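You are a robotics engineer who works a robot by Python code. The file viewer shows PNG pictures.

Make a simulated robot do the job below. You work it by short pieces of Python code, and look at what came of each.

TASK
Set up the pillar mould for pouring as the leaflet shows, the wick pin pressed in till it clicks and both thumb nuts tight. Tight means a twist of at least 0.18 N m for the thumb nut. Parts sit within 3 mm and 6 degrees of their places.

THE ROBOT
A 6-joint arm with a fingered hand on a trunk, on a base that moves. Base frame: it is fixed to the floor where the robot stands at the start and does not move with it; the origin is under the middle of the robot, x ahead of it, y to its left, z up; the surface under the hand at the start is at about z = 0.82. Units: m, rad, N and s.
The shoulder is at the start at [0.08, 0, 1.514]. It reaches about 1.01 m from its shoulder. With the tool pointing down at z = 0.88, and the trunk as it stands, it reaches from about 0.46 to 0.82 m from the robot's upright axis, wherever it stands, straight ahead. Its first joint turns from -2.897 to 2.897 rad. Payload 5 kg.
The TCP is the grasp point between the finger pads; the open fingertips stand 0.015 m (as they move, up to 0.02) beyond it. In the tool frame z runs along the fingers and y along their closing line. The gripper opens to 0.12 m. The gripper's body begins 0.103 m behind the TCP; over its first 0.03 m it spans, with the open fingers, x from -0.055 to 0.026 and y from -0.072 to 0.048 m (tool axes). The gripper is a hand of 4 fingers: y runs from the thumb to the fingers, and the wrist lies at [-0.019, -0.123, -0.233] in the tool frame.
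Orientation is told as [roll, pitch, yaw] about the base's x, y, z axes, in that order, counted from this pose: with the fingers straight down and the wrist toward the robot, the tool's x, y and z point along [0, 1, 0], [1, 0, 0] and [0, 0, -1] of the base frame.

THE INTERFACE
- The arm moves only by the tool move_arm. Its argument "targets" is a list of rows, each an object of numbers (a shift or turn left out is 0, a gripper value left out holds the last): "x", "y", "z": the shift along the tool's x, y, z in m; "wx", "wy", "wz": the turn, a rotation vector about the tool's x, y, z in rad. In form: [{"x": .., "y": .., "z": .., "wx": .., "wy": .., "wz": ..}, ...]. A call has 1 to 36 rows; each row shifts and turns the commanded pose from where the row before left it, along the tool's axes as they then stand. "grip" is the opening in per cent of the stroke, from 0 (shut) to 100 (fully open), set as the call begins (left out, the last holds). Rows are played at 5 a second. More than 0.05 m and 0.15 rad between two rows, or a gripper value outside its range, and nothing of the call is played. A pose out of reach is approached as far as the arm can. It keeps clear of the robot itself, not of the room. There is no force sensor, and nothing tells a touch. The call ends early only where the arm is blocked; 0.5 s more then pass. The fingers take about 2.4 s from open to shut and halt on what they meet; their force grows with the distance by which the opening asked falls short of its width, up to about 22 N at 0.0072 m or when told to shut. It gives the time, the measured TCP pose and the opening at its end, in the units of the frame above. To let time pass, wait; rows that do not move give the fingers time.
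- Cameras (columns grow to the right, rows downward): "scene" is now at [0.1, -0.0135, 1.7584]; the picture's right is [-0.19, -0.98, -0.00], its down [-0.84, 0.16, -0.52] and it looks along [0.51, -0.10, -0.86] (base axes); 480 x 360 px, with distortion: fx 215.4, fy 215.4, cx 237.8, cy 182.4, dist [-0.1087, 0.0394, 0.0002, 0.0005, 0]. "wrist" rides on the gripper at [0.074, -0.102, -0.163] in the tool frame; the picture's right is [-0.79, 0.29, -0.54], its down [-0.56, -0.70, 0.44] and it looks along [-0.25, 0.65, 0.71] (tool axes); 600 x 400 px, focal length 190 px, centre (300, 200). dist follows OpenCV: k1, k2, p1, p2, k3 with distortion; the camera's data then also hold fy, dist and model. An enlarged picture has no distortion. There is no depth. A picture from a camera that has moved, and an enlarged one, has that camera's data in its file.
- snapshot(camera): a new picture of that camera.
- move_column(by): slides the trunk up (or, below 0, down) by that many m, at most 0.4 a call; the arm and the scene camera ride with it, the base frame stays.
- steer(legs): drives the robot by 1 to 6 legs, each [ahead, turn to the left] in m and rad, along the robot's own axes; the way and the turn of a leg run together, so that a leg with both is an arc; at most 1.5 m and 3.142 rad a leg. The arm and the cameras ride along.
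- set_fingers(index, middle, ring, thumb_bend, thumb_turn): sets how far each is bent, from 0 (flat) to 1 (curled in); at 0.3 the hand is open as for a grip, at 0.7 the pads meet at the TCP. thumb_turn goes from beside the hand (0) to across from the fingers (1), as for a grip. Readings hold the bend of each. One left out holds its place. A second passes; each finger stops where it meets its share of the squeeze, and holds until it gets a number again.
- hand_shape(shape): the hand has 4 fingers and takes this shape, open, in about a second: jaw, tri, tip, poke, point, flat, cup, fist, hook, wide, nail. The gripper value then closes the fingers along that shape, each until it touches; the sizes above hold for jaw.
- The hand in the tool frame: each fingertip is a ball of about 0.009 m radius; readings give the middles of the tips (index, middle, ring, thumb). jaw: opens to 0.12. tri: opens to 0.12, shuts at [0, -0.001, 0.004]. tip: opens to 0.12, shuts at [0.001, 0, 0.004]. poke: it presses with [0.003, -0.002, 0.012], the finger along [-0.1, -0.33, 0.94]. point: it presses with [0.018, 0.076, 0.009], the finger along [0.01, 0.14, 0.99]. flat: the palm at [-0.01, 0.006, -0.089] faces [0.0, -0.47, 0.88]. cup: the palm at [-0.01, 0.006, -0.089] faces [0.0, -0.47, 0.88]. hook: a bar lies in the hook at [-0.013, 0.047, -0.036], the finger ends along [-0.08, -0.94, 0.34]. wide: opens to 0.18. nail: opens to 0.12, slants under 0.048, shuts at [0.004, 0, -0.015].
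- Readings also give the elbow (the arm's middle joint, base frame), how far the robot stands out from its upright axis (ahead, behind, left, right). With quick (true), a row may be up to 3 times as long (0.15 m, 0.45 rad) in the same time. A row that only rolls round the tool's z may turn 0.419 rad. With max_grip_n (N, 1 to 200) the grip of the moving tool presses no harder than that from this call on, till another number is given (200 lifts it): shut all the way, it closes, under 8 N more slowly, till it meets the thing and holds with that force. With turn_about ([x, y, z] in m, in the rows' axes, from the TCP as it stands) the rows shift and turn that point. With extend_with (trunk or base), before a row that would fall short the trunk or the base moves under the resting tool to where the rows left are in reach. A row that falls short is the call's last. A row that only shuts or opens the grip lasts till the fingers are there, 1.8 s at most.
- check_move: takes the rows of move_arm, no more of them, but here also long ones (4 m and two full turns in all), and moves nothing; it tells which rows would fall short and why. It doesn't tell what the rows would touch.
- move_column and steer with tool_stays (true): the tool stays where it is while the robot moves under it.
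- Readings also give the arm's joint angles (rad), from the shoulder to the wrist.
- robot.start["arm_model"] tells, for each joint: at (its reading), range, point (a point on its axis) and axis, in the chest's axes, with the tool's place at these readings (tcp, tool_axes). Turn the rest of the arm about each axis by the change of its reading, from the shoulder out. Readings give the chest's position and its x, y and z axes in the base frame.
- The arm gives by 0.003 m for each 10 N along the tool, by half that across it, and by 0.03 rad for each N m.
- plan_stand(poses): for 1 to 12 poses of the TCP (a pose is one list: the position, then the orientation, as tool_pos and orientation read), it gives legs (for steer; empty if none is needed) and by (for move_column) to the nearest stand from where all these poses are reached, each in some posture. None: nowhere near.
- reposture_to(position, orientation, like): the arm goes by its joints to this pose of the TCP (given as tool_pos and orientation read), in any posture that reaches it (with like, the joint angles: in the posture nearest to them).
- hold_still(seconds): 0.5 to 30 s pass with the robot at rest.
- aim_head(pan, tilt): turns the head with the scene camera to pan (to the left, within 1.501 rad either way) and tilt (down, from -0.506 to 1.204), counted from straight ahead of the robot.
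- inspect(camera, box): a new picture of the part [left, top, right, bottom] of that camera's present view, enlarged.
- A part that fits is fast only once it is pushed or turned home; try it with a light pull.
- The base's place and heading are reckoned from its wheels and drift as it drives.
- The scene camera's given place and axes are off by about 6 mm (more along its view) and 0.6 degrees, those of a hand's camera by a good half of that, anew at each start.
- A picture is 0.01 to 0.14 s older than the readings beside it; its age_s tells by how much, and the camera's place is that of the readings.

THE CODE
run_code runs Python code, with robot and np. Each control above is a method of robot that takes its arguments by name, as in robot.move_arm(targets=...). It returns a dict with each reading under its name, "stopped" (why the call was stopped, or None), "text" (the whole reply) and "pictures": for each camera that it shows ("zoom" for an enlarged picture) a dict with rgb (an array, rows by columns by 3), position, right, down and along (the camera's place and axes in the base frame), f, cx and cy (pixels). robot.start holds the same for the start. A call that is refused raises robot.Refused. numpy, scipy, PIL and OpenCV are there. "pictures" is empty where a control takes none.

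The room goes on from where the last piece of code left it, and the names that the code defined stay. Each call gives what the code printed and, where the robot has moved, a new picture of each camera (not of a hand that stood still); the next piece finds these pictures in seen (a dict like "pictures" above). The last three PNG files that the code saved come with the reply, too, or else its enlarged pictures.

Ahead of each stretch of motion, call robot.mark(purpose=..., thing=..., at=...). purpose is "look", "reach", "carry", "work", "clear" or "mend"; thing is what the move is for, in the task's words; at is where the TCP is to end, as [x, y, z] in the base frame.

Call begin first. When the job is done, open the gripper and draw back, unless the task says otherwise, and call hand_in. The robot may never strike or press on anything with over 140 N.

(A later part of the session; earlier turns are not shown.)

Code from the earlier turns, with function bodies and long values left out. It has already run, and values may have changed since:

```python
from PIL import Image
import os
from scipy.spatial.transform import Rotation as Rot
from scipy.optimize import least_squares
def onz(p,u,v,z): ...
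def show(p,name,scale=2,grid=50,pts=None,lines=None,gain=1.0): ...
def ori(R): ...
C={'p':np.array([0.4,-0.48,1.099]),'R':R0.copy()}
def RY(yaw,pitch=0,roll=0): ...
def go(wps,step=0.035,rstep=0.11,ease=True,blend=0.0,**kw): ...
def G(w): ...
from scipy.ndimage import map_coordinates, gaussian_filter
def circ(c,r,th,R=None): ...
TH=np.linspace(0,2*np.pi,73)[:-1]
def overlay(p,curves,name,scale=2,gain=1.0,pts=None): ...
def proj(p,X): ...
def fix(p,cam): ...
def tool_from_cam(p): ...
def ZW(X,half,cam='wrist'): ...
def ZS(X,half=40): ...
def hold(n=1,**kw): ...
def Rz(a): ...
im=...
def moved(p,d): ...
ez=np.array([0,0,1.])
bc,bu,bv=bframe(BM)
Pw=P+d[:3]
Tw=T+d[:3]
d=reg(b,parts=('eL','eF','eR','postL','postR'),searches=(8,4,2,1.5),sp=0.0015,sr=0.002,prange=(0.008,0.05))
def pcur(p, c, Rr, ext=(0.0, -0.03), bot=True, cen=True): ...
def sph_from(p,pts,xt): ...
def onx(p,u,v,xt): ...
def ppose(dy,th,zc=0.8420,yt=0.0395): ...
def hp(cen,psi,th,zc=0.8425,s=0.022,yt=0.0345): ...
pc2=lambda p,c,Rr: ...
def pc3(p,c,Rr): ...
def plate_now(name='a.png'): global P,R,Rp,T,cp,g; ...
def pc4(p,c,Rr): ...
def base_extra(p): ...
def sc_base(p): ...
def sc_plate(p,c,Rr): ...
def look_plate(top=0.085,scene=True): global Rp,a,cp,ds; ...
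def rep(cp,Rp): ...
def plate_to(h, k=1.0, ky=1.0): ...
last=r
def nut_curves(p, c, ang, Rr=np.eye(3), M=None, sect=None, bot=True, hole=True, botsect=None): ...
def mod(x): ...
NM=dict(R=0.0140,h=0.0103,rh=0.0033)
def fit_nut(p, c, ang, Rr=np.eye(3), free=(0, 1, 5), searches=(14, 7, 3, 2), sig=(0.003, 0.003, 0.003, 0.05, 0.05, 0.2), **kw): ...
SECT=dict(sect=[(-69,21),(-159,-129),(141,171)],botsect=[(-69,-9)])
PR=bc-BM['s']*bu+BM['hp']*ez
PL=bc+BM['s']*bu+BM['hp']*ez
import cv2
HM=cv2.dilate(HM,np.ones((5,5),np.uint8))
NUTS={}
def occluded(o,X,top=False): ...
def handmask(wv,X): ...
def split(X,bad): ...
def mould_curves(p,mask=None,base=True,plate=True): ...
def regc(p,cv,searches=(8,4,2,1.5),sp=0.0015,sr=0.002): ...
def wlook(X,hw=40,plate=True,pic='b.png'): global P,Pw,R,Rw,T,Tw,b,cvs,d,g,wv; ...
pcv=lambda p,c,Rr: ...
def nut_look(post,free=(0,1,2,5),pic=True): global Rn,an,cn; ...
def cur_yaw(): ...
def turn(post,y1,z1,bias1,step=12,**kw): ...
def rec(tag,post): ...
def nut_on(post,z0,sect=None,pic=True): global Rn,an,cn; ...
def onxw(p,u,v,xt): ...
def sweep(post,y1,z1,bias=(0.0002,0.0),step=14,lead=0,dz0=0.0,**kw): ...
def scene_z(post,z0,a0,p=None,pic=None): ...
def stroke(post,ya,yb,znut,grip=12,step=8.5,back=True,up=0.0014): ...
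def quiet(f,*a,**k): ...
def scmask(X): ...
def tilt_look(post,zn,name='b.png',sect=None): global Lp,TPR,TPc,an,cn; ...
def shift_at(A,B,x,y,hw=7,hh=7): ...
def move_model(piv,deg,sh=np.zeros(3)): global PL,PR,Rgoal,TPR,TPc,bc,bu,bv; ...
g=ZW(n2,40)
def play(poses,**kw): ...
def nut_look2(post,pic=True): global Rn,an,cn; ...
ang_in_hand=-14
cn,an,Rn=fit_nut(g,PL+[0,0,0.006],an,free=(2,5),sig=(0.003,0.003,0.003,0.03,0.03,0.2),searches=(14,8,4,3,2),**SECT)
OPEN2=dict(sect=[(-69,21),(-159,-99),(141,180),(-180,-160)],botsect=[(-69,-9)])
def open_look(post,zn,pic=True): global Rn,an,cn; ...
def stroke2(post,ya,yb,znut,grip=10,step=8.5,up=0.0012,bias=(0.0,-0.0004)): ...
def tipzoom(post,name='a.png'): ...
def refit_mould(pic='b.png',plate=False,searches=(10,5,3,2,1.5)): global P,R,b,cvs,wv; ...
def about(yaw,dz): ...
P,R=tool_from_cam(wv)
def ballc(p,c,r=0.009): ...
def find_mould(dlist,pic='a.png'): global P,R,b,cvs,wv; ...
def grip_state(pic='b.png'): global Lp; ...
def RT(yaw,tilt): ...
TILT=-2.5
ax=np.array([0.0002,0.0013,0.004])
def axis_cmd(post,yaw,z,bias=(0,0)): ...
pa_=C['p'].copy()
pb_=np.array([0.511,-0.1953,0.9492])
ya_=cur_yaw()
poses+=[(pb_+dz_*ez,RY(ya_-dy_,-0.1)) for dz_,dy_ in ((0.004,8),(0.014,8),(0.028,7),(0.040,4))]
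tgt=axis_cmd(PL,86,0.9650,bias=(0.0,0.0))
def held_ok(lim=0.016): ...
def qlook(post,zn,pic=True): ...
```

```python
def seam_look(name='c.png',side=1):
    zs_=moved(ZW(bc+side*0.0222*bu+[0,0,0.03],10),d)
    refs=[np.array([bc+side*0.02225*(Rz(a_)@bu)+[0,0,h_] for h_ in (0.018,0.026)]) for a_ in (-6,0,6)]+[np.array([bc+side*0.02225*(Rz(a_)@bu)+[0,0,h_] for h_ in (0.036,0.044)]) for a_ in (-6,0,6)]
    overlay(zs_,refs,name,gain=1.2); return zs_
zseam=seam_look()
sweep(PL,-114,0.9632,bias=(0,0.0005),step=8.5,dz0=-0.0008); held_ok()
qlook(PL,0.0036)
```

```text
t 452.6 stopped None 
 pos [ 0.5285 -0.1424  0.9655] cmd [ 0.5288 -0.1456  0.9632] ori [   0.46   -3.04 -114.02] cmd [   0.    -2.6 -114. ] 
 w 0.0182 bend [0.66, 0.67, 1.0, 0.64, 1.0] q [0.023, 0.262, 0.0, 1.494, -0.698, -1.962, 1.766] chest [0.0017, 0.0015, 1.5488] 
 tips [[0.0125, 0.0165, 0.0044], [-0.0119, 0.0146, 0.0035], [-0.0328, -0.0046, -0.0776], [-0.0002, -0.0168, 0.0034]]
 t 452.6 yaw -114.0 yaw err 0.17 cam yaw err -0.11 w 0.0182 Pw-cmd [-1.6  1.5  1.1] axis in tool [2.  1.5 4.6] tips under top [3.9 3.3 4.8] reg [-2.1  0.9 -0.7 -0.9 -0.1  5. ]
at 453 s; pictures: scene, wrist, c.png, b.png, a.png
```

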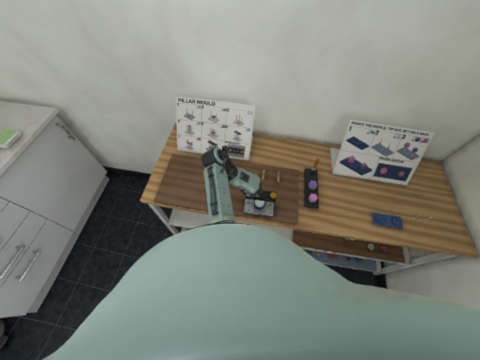

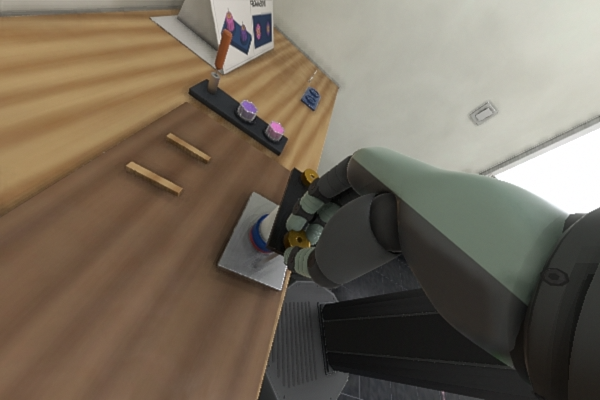

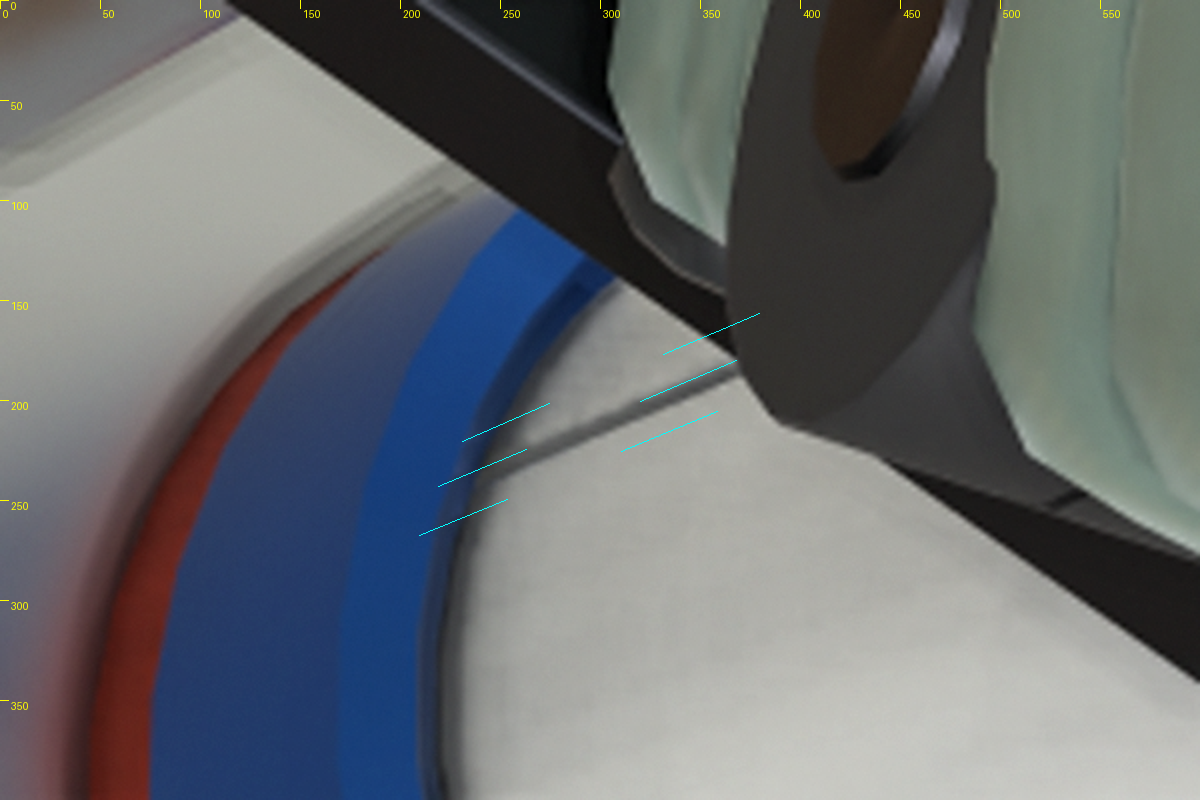

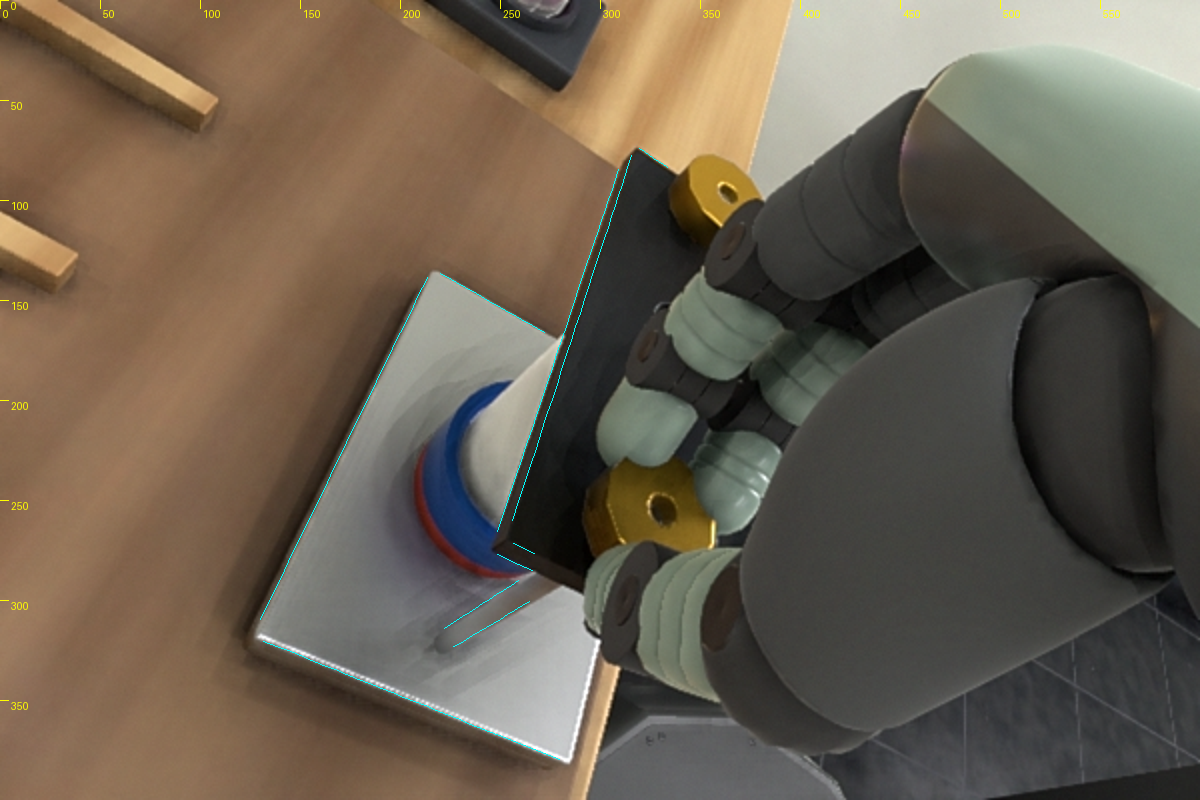

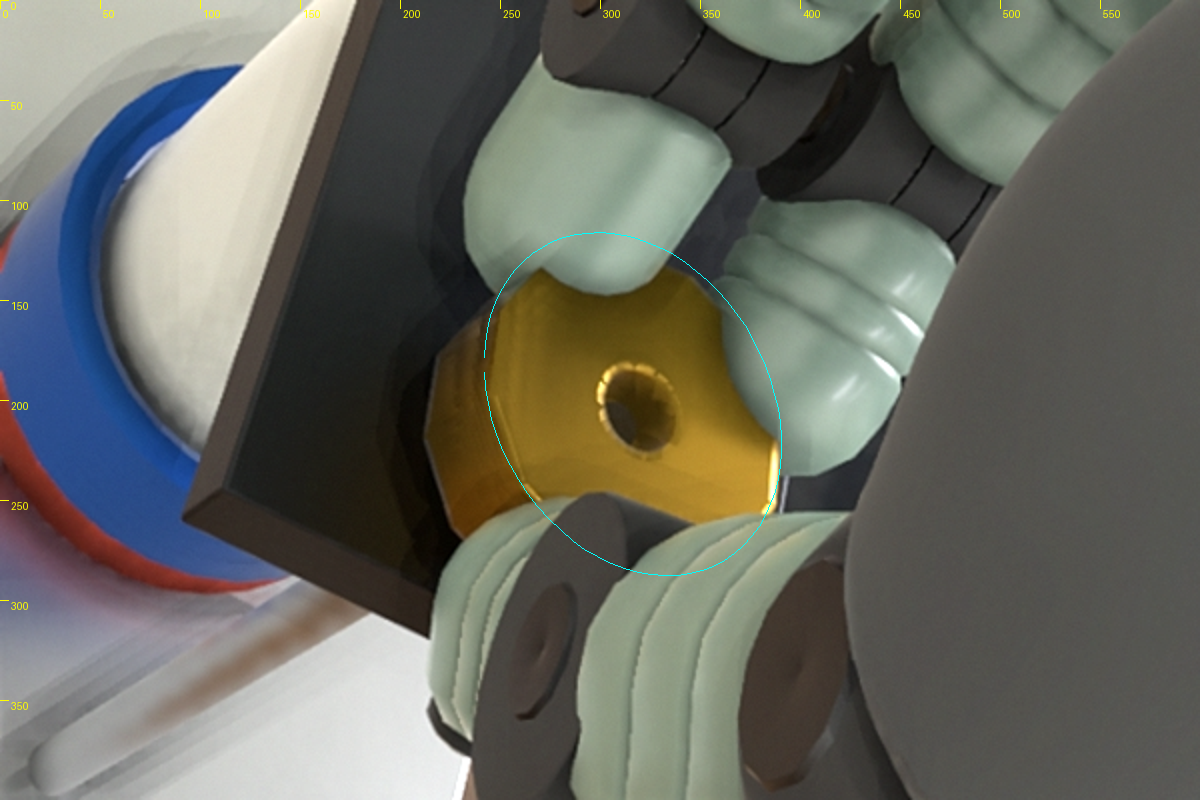

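```python
print(SECT,OPEN2,ang_in_hand); print(NM)
tz=tipzoom(PL,'c.png')
tilt_look(PL,0.0035)
print((cn-PL)*1000)
```

```text
{'sect': [(-69, 21), (-159, -129), (141, 171)], 'botsect': [(-69, -9)]} {'sect': [(-69, 21), (-159, -99), (141, 180), (-180, -160)], 'botsect': [(-69, -9)]} -14
{'R': 0.014, 'h': 0.0103, 'rh': 0.0033}
 plate c [  0.16  -0.27 100.24] left end up by 0.55 +- 1.04 across 1.35
 nut angle in hand - nominal 9.3 in tool [ 1.7  0.9 -0.8] yaw err -0.05
[0.3391 0.605  3.5   ]
at 453 s; pictures: c.png, b.png, a.png
```

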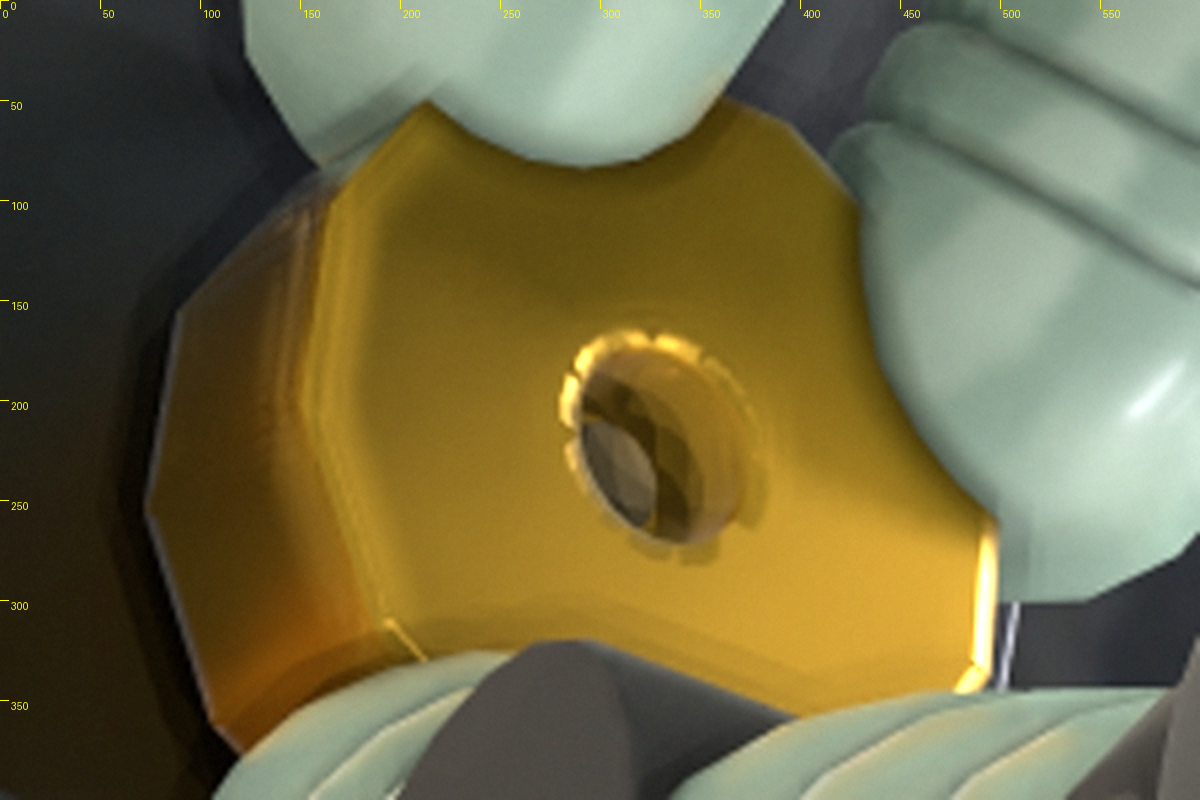

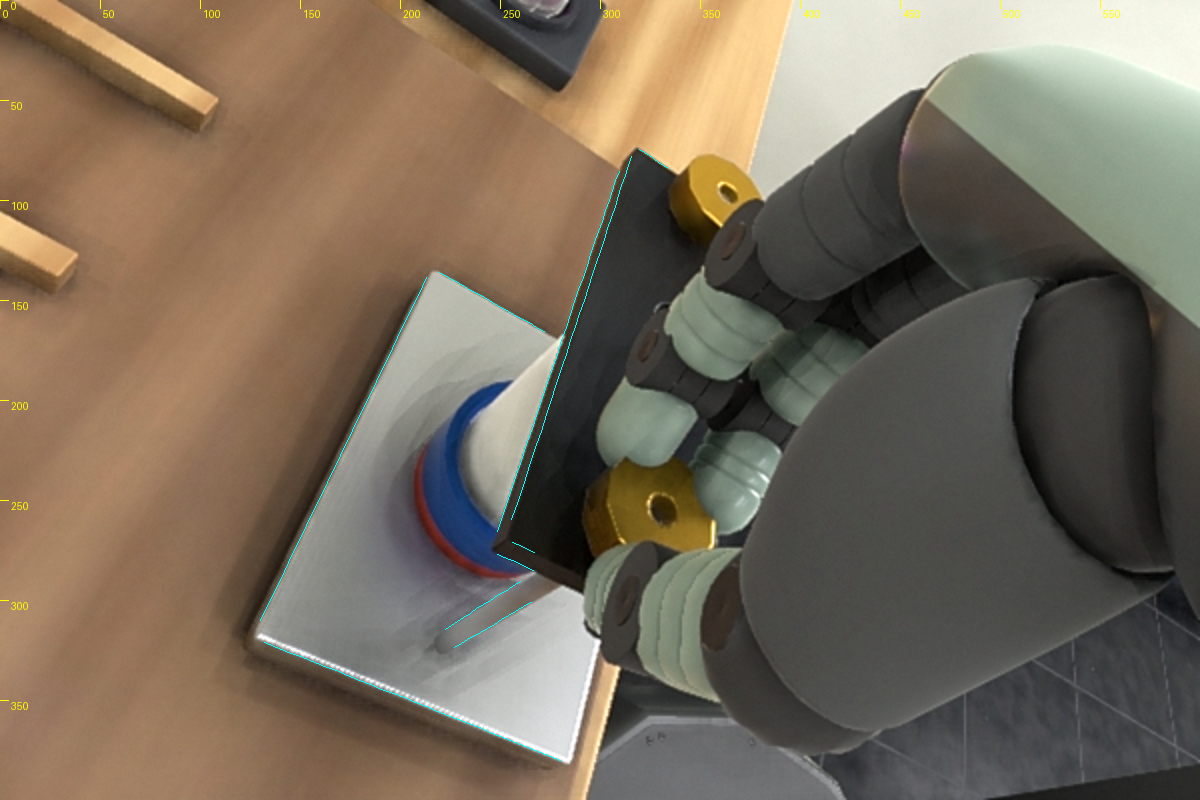

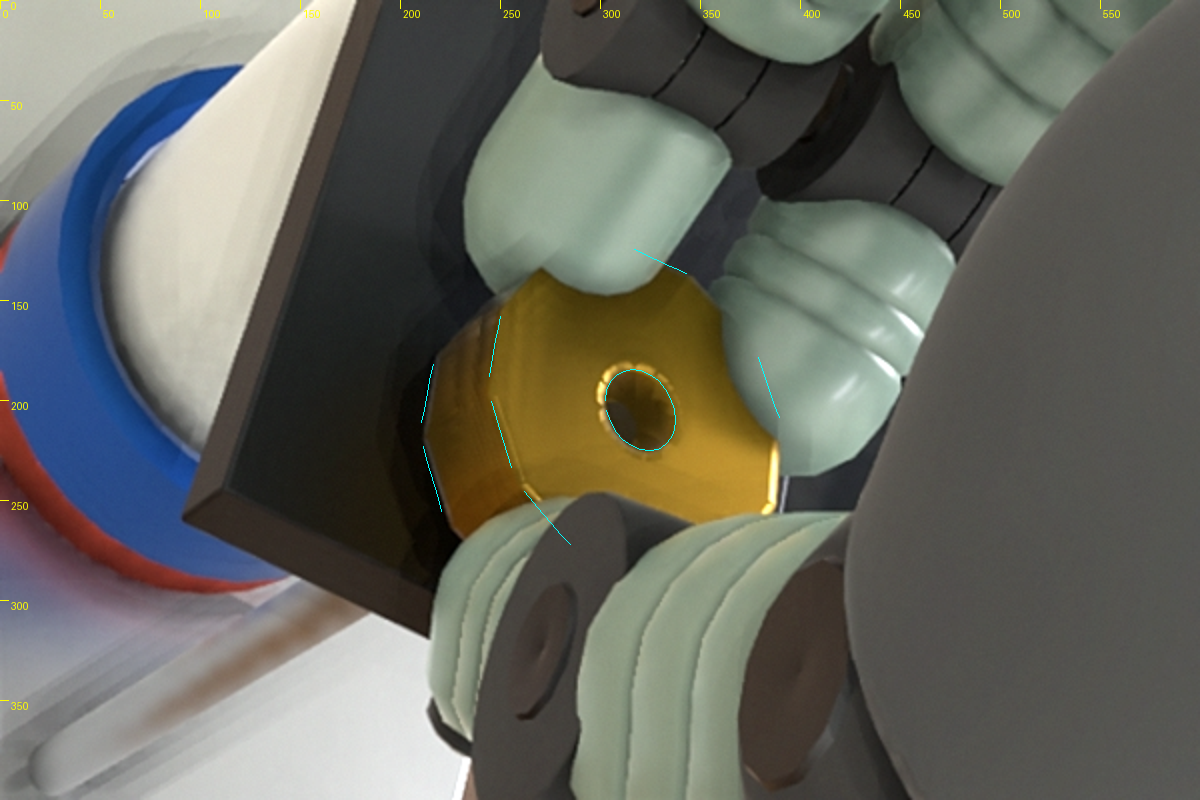

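```python
def turn_rows(post,y1,zfun,bfun,step=8.5,lead=0,**kw):
    # turn about the post; height and sideways trim follow the yaw, and blend in from where the hand stands
    y0=cur_yaw(); p_start=C['p'].copy(); off=p_start-axis_cmd(post,y0,zfun(y0),bfun(y0))[0]
    n=int(np.ceil(abs(y1-y0)/step+1.4)); w_=np.ones(n); w_[0]=w_[-1]=0.35
    if n>3: w_[1]=w_[-2]=0.8
    u_=np.cumsum(w_)/w_.sum(); poses=[(C['p'].copy(),C['R'].copy())]*lead
    for s_ in u_:
        y_=y0+(y1-y0)*s_; p_,Rr_=axis_cmd(post,y_,zfun(y_),bfun(y_)); poses.append((p_+off*(1-min(1,s_*max(1,abs(y1-y0)/45))),Rr_))
    return play(poses,**kw)
bL_cw=lambda y:(np.interp(y,[-114,-14,86],[-0.0014,0.0,0.0002]),np.interp(y,[-114,-14,86],[0.0013,0.0006,0.0002]))
bL_ccw=lambda y:(np.interp(y,[-114,86],[-0.0005,-0.0005]),np.interp(y,[-114,86],[0.001,0.0]))
turn_rows(PL,86,lambda y:0.9646,bL_ccw,lead=1,grip=G(0.034))
zn=open_look(PL,0.0035)
print('tips z under nut top',((cn[2]-Tw[[0,1,3],2])*1000).round(1),'radial',(np.linalg.norm((Tw-PL)[[0,1,3],:2],axis=1)*1000).round(1))
tz=tipzoom(PL,'c.png')
```

```text
t 459.2 stopped None 
 pos [ 0.5291 -0.1461  0.9659] cmd [ 0.529  -0.148   0.9646] ori [ 0.   -2.52 86.12] cmd [ 0.  -2.6 86. ] 
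 w 0.0358 bend [0.59, 0.59, 0.95, 0.58, 1.0] q [0.546, 0.403, 0.0, 1.29, 0.658, -1.965, -1.873] chest [-0.0004, 0.0002, 1.5489] 
 tips [[0.0119, 0.0245, 0.0037], [-0.0111, 0.027, 0.0046], [-0.0329, -0.0085, -0.0652], [0.0002, -0.0266, 0.003]]
t 459.2 nut over tip 3.31 side [-0.16  0.13] angle 3.5 in hand -7.8 in tool [1.  0.9 1.2] Pw-cmd [0.2 0.6 1.1] reg [-0.2 -0.5 -0.5 -2.1 -0.7  3.9]
tips z under nut top [1.4 2.2 2.9] radial [26.3 28.9 27.3]
at 459 s; pictures: scene, wrist, b.png, a.png, c.png
```

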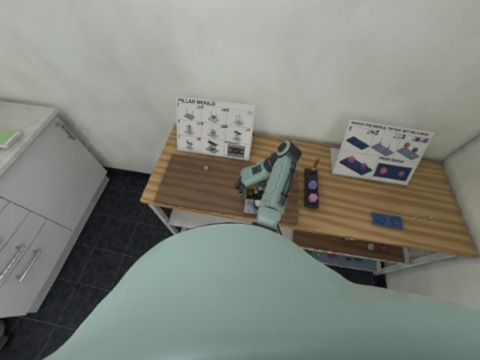

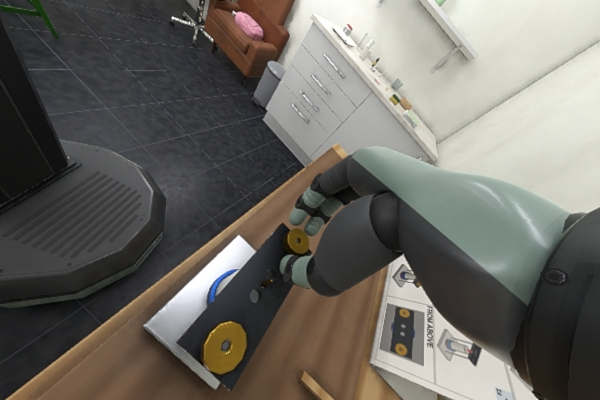

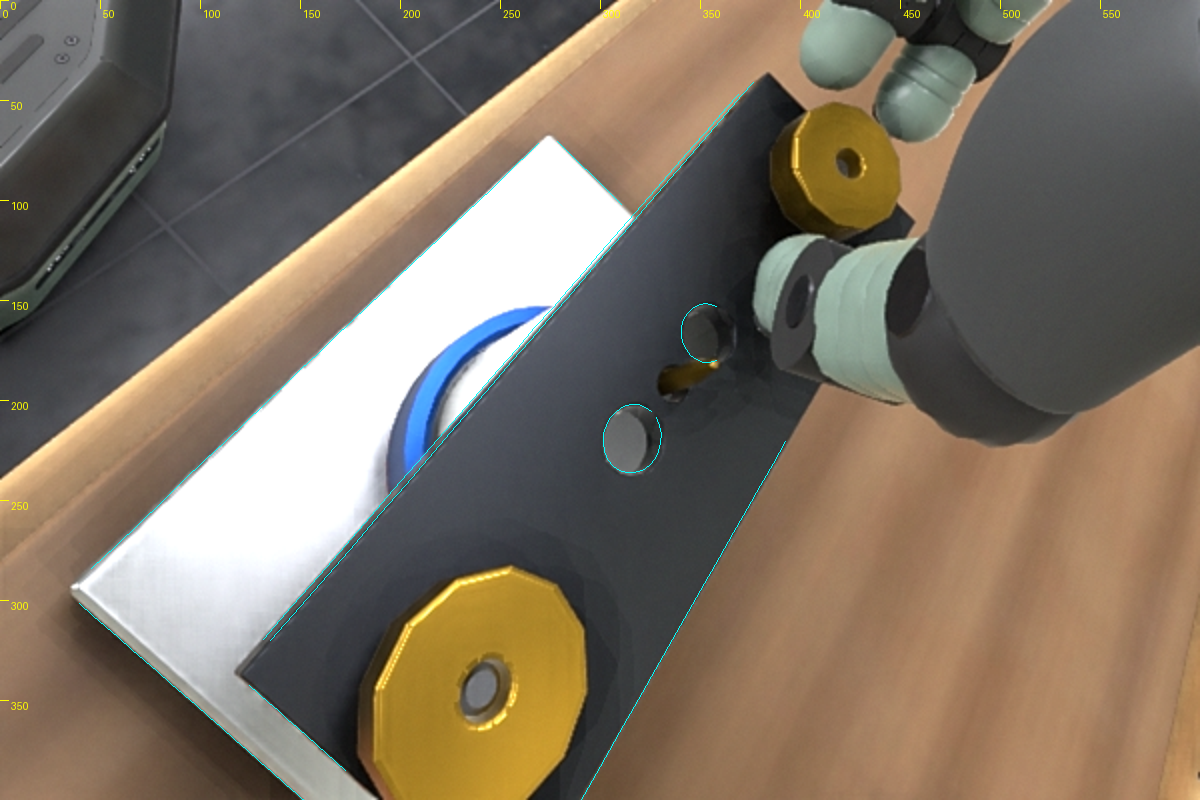

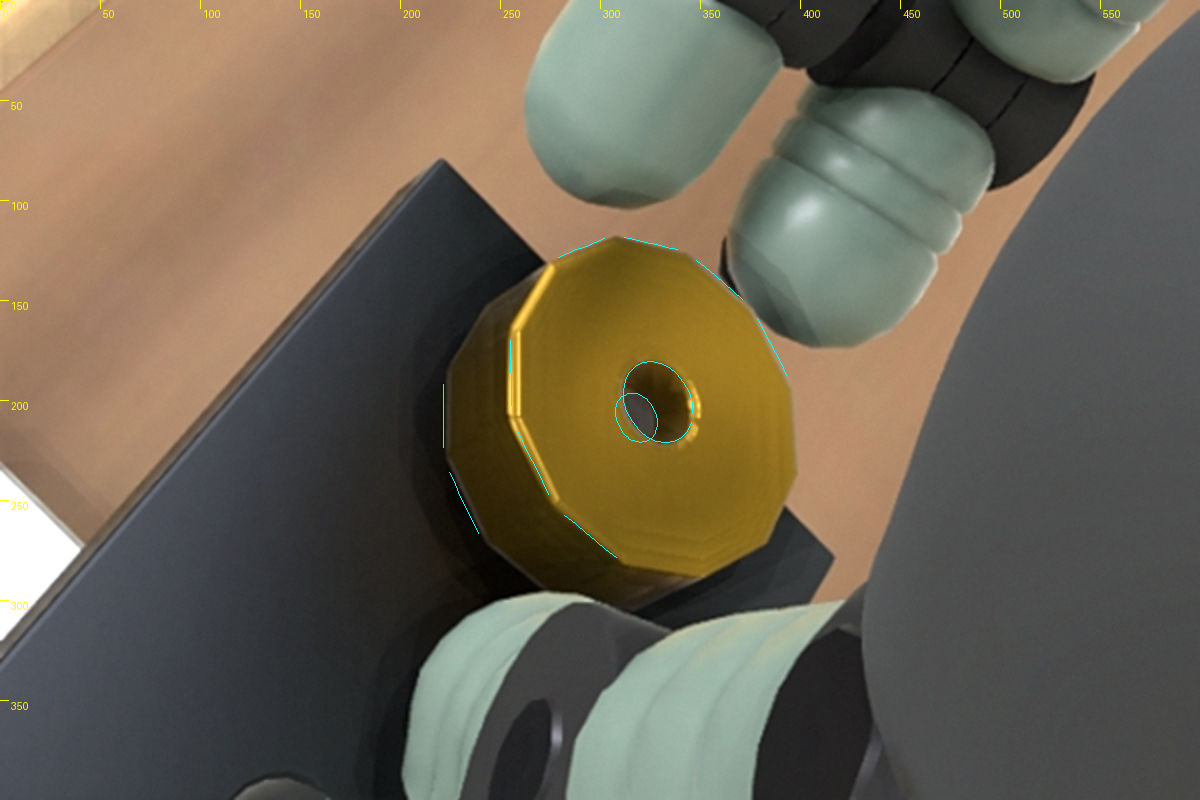

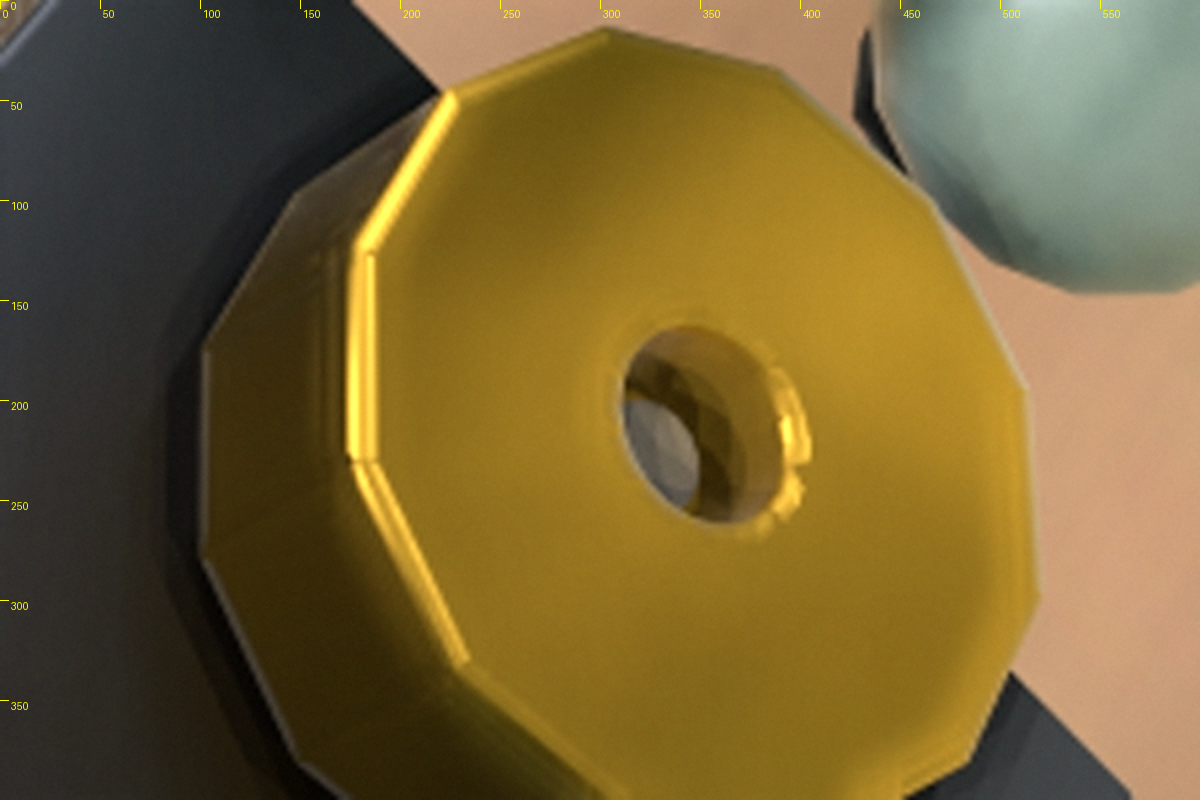

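```python
def under_top(post,zn):
    quiet(wlook,post,45,pic=None); u_=(post[2]+zn-(Pw+Rw@np.array([0,-0.0205,0.0032]))[2])*1000
    print(' thumb under top %.1f'%u_,'Pw-cmd',((Pw-C['p'])*1000).round(1)); return u_
play([(C['p']+[0,-0.0003,-0.0026],C['R'])])
assert under_top(PL,0.0033)>3.5
turn_rows(PL,-114,lambda y:np.interp(y,[-114,86],[0.9614,0.9620]),bL_cw,lead=1,grip=G(0.010),max_grip_n=8); held_ok()
qlook(PL,0.0027); tz=tipzoom(PL,'c.png')
```

```text
t 459.8 stopped None 
 pos [ 0.5288 -0.1457  0.965 ] cmd [ 0.529  -0.1483  0.962 ] ori [-0.11 -2.23 86.  ] cmd [ 0.  -2.6 86. ] 
 w 0.0354 bend [0.59, 0.59, 0.95, 0.58, 1.0] q [0.546, 0.405, 0.0, 1.285, 0.654, -1.96, -1.874] chest [-0.0008, 0.0003, 1.549] 
 tips [[0.0119, 0.0245, 0.0037], [-0.0111, 0.027, 0.0046], [-0.0329, -0.0085, -0.0652], [0.0002, -0.0266, 0.003]]
 thumb under top 3.8 Pw-cmd [0.3 0.6 2.8]
t 466.1 stopped None 
 pos [ 0.5299 -0.143   0.9619] cmd [ 0.5302 -0.1464  0.9614] ori [   0.4    -2.98 -113.9 ] cmd [   0.    -2.6 -114. ] 
 w 0.0144 bend [0.66, 0.68, 1.0, 0.65, 1.0] q [0.023, 0.265, 0.0, 1.484, -0.696, -1.955, 1.766] chest [-0.0001, 0.0007, 1.5489] 
 tips [[0.012, 0.0148, 0.0054], [-0.0123, 0.0131, 0.0039], [-0.033, -0.0043, -0.0773], [-0.0019, -0.0174, 0.0028]]
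Traceback (most recent call last):
  File "code193", line 6, in <module>
    turn_rows(PL,-114,lambda y:np.interp(y,[-114,86],[0.9614,0.9620]),bL_cw,lead=1,grip=G(0.010),max_grip_n=8); held_ok()
                                                                                                                ~~~~~~~^^
  File "code189", line 3, in held_ok
    if w_<lim or abs(t_[3,0])>0.006: raise RuntimeError('grip doubtful: width %.4f thumb x %.4f'%(w_,t_[3,0]))
                                     ^^^^^^^^^^^^^^^^^^^^^^^^^^^^^^^^^^^^^^^^^^^^^^^^^^^^^^^^^^^^^^^^^^^^^^^^^
RuntimeError: grip doubtful: width 0.0144 thumb x -0.0019
at 466 s; pictures: scene, wrist, 1189_zoom.png, 1191_zoom.png
```

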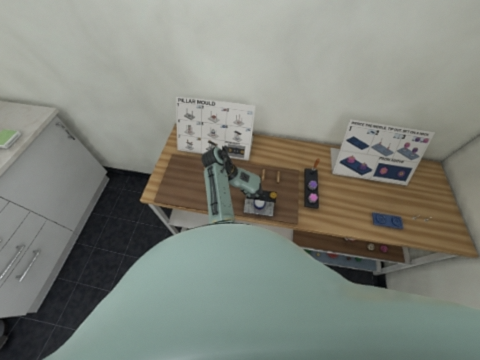

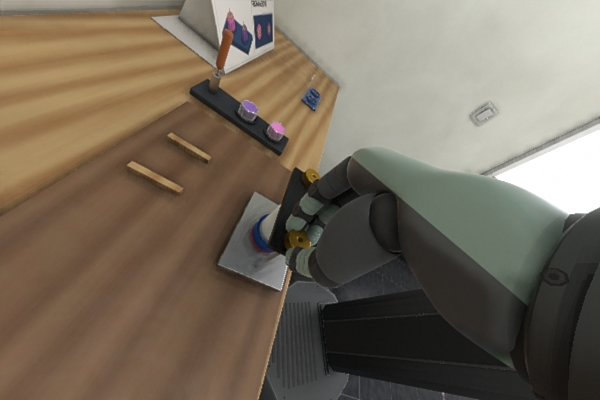

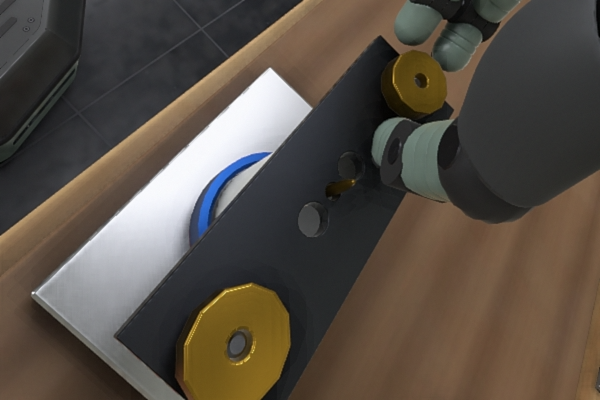

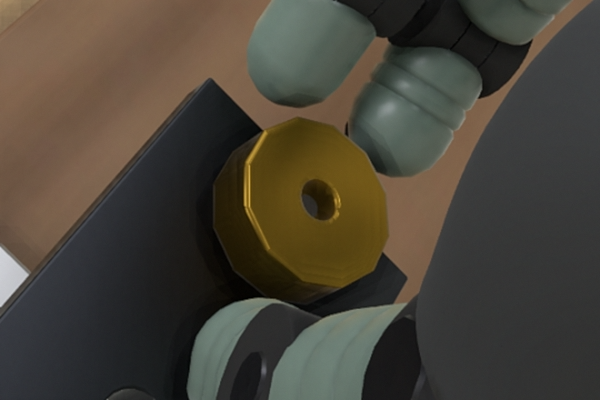

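```python
qlook(PL,0.0027); tz=tipzoom(PL,'c.png')
tilt_look(PL,0.0027); print((cn-PL)*1000)
show(ZS(PL,20),'b.png',2,gain=1.4)
```

```text
t 466.1 yaw -114.0 yaw err 0.57 cam yaw err 0.0 w 0.0144 Pw-cmd [-2.8  1.6  0.9] axis in tool [1.5 1.  3.5] tips under top [6.1 4.8 5.3] reg [-3.9  1.  -0.6 -0.3 -0.8  9.9]
 plate c [  0.19  -0.42 100.98] left end up by 0.91 +- 1.1 across 0.95
 nut angle in hand - nominal 5.8 in tool [ 1.2  1.3 -1.3] yaw err 0.4
[-0.0169  0.0402  2.7   ]
at 466 s; pictures: c.png, a.png, b.png
```

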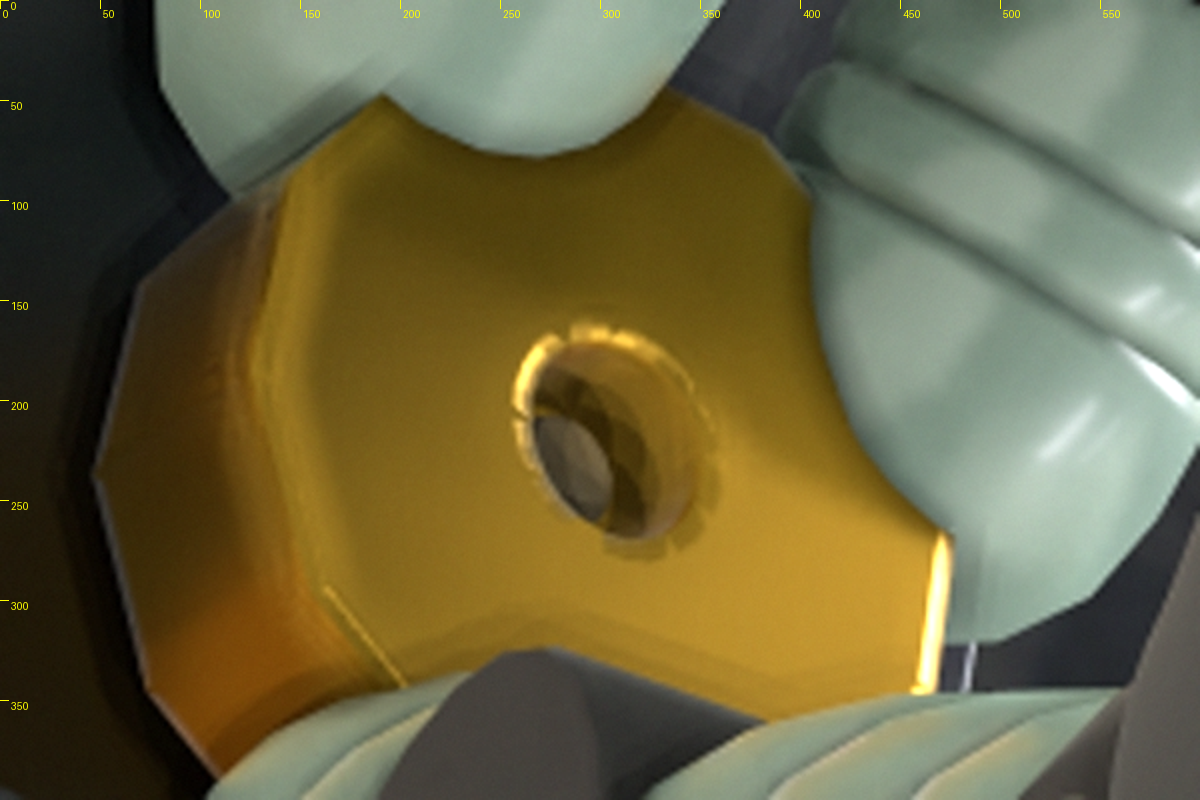

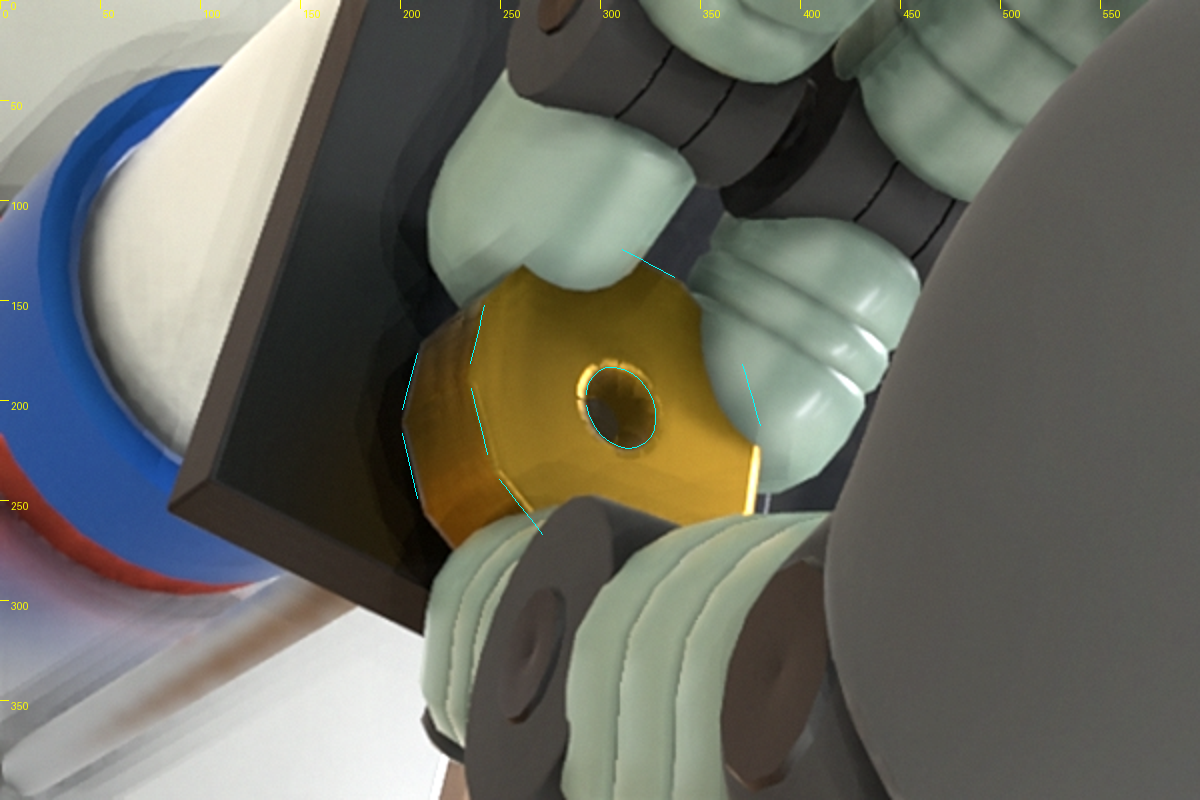

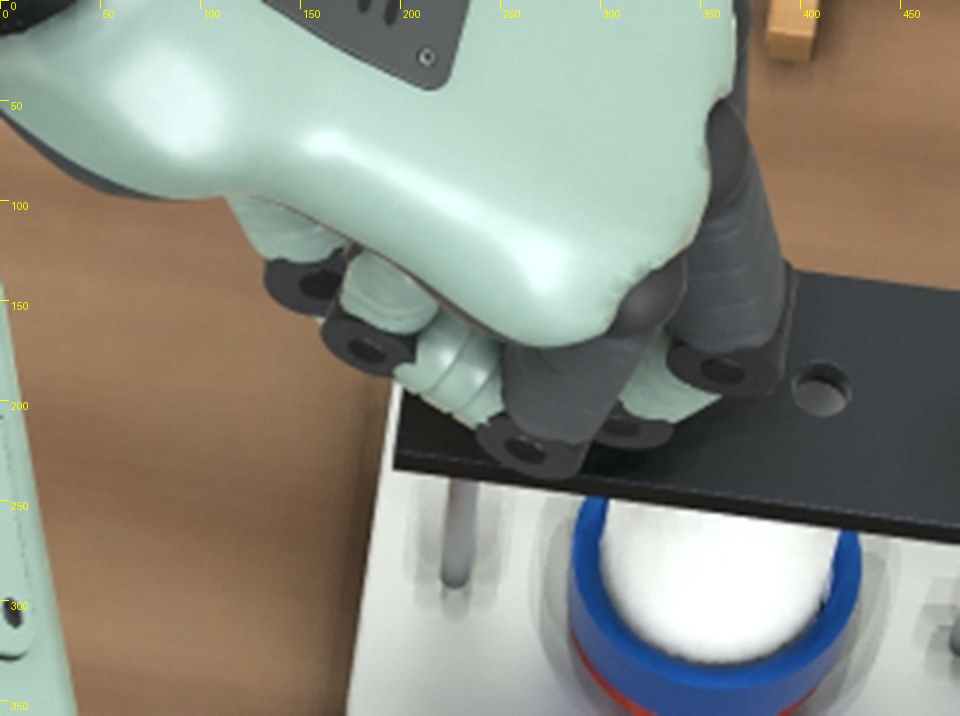

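```python
import glob, json
fs=sorted(glob.glob('*zoom*.png')); print(len(fs),fs[-6:], os.getcwd())
im=Image.open('1191_zoom.png'); print(im.size,im.info)
print({k:(v if k!='rgb' else None) for k,v in g.items()})
```

```text
0 [] /workdir/runs/start0
Traceback (most recent call last):
  File "code195", line 3, in <module>
    im=Image.open('1191_zoom.png'); print(im.size,im.info)
FileNotFoundError: [Errno 2] No such file or directory: '1191_zoom.png'
at 466 s; pictures: none, as the robot has not moved
```

```python
def wsnap(): return fix(robot.snapshot(camera='wrist')['pictures']['wrist'],'wrist')
def camshift(A,B,show_=None):
    # motion of the hand from picture A to B, from features on the table top
    ga=cv2.cvtColor(np.asarray(A['rgb']),cv2.COLOR_RGB2GRAY); gb=cv2.cvtColor(np.asarray(B['rgb']),cv2.COLOR_RGB2GRAY)
    hp_=lambda g_:np.clip(128+4*(gaussian_filter(g_.astype(float),0.8)-gaussian_filter(g_.astype(float),5))*100/np.maximum(gaussian_filter(g_.astype(float),8),30),0,255).astype(np.uint8)
    ga,gb=hp_(ga),hp_(gb)
    uu,vv=np.meshgrid(np.arange(600),np.arange(400)); M_=np.array([A['right'],A['down'],A['along']]).T
    dv=np.stack([(uu-A['cx'])/A['f'],(vv-A['cy'])/A['f'],np.ones_like(uu,float)],-1)@M_.T
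    s_=(0.828-A['position'][2])/np.minimum(dv[...,2],-1e-6); X=A['position']+dv*s_[...,None]
    ok=(X[...,0]>0.45)&(X[...,0]<0.86)&(X[...,1]>-1.0)&(X[...,1]<0.3)&(HM==0)
    hull=cv2.convexHull(proj(A,np.array([bc+sx*0.08*bu+sy*0.06*bv+h_*ez for sx in(-1,1) for sy in(-1,1) for h_ in(-0.016,0.12)])).astype(np.int32))
    m_=ok.astype(np.uint8); cv2.fillConvexPoly(m_,hull,0); m_=cv2.erode(m_,np.ones((17,17),np.uint8))
    pts=cv2.goodFeaturesToTrack(ga,300,0.03,7,mask=m_,blockSize=7)
    p2,st,_=cv2.calcOpticalFlowPyrLK(ga,gb,pts,None,winSize=(17,17),maxLevel=2,criteria=(3,50,0.001))
    pts=pts[st[:,0]==1,0]; p2=p2[st[:,0]==1,0]; X=np.array([onz(A,u,v,0.828) for u,v in pts])
    Pa,_=tool_from_cam(A)
    def cam(x):
        Q=Rot.from_rotvec(x[3:]).as_matrix(); q=dict(A); q.update(position=Pa+x[:3]+Q@(A['position']-Pa),right=Q@A['right'],down=Q@A['down'],along=Q@A['along']); return q
    s=least_squares(lambda x:(proj(cam(x),X)-p2).ravel(),np.zeros(6),loss='cauchy',f_scale=0.1,x_scale=1e-3)
    sd=np.sqrt(np.diag(np.linalg.inv(s.jac.T@s.jac)))*np.median(abs(s.fun))*1.48
    print(' hand moved mm',(s.x[:3]*1000).round(2),'turned deg',np.degrees(s.x[3:]).round(3),'+-',np.degrees(sd[5]).round(3),'n',len(X),'res',np.median(abs(s.fun)).round(3))
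    if show_: show(A,show_,2,pts=pts)
    return s.x
A_closed=wsnap(); camshift(A_closed,wsnap(),'a.png')
hold(1,grip=G(0.034))
A_open=wsnap(); camshift(A_closed,A_open)
print(np.degrees(ori(tool_from_cam(A_closed)[1])),np.degrees(ori(tool_from_cam(A_open)[1])))
V1=dict(b=ZW(bc+[0,0,0.07],125),n=ZW(PL-0.004*ez,45),t=ZW(PL+0.002*ez,12),r=ZW(PR-0.004*ez,30),w=A_open)
show(V1['n'],'b.png',2,gain=1.6); show(V1['b'],'c.png',2,gain=1.4)
```

```text
hand moved mm [ 0.1  -0.03  0.04] turned deg [ 0.005  0.014 -0.002] +- 0.001 n 48 res 0.008
t 467.5 stopped None 
 pos [ 0.5283 -0.1425  0.9627] cmd [ 0.5302 -0.1464  0.9614] ori [   0.23   -2.86 -113.85] cmd [   0.    -2.6 -114. ] 
 w 0.0343 bend [0.58, 0.59, 0.96, 0.59, 1.0] q [0.024, 0.265, 0.0, 1.482, -0.696, -1.953, 1.763] chest [-0.0002, 0.0003, 1.5489] 
 tips [[0.0109, 0.0275, 0.0041], [-0.0117, 0.0254, 0.0037], [-0.033, -0.0082, -0.0673], [-0.0004, -0.0269, 0.0042]]
 hand moved mm [ 0.26 -0.95 -0.51] turned deg [0.13  0.072 0.079] +- 0.007 n 48 res 0.05
[   0.3869   -3.1413 -113.9978] [   0.2074   -2.9825 -113.9196]
at 468 s; pictures: scene, wrist, a.png, b.png, c.png
```

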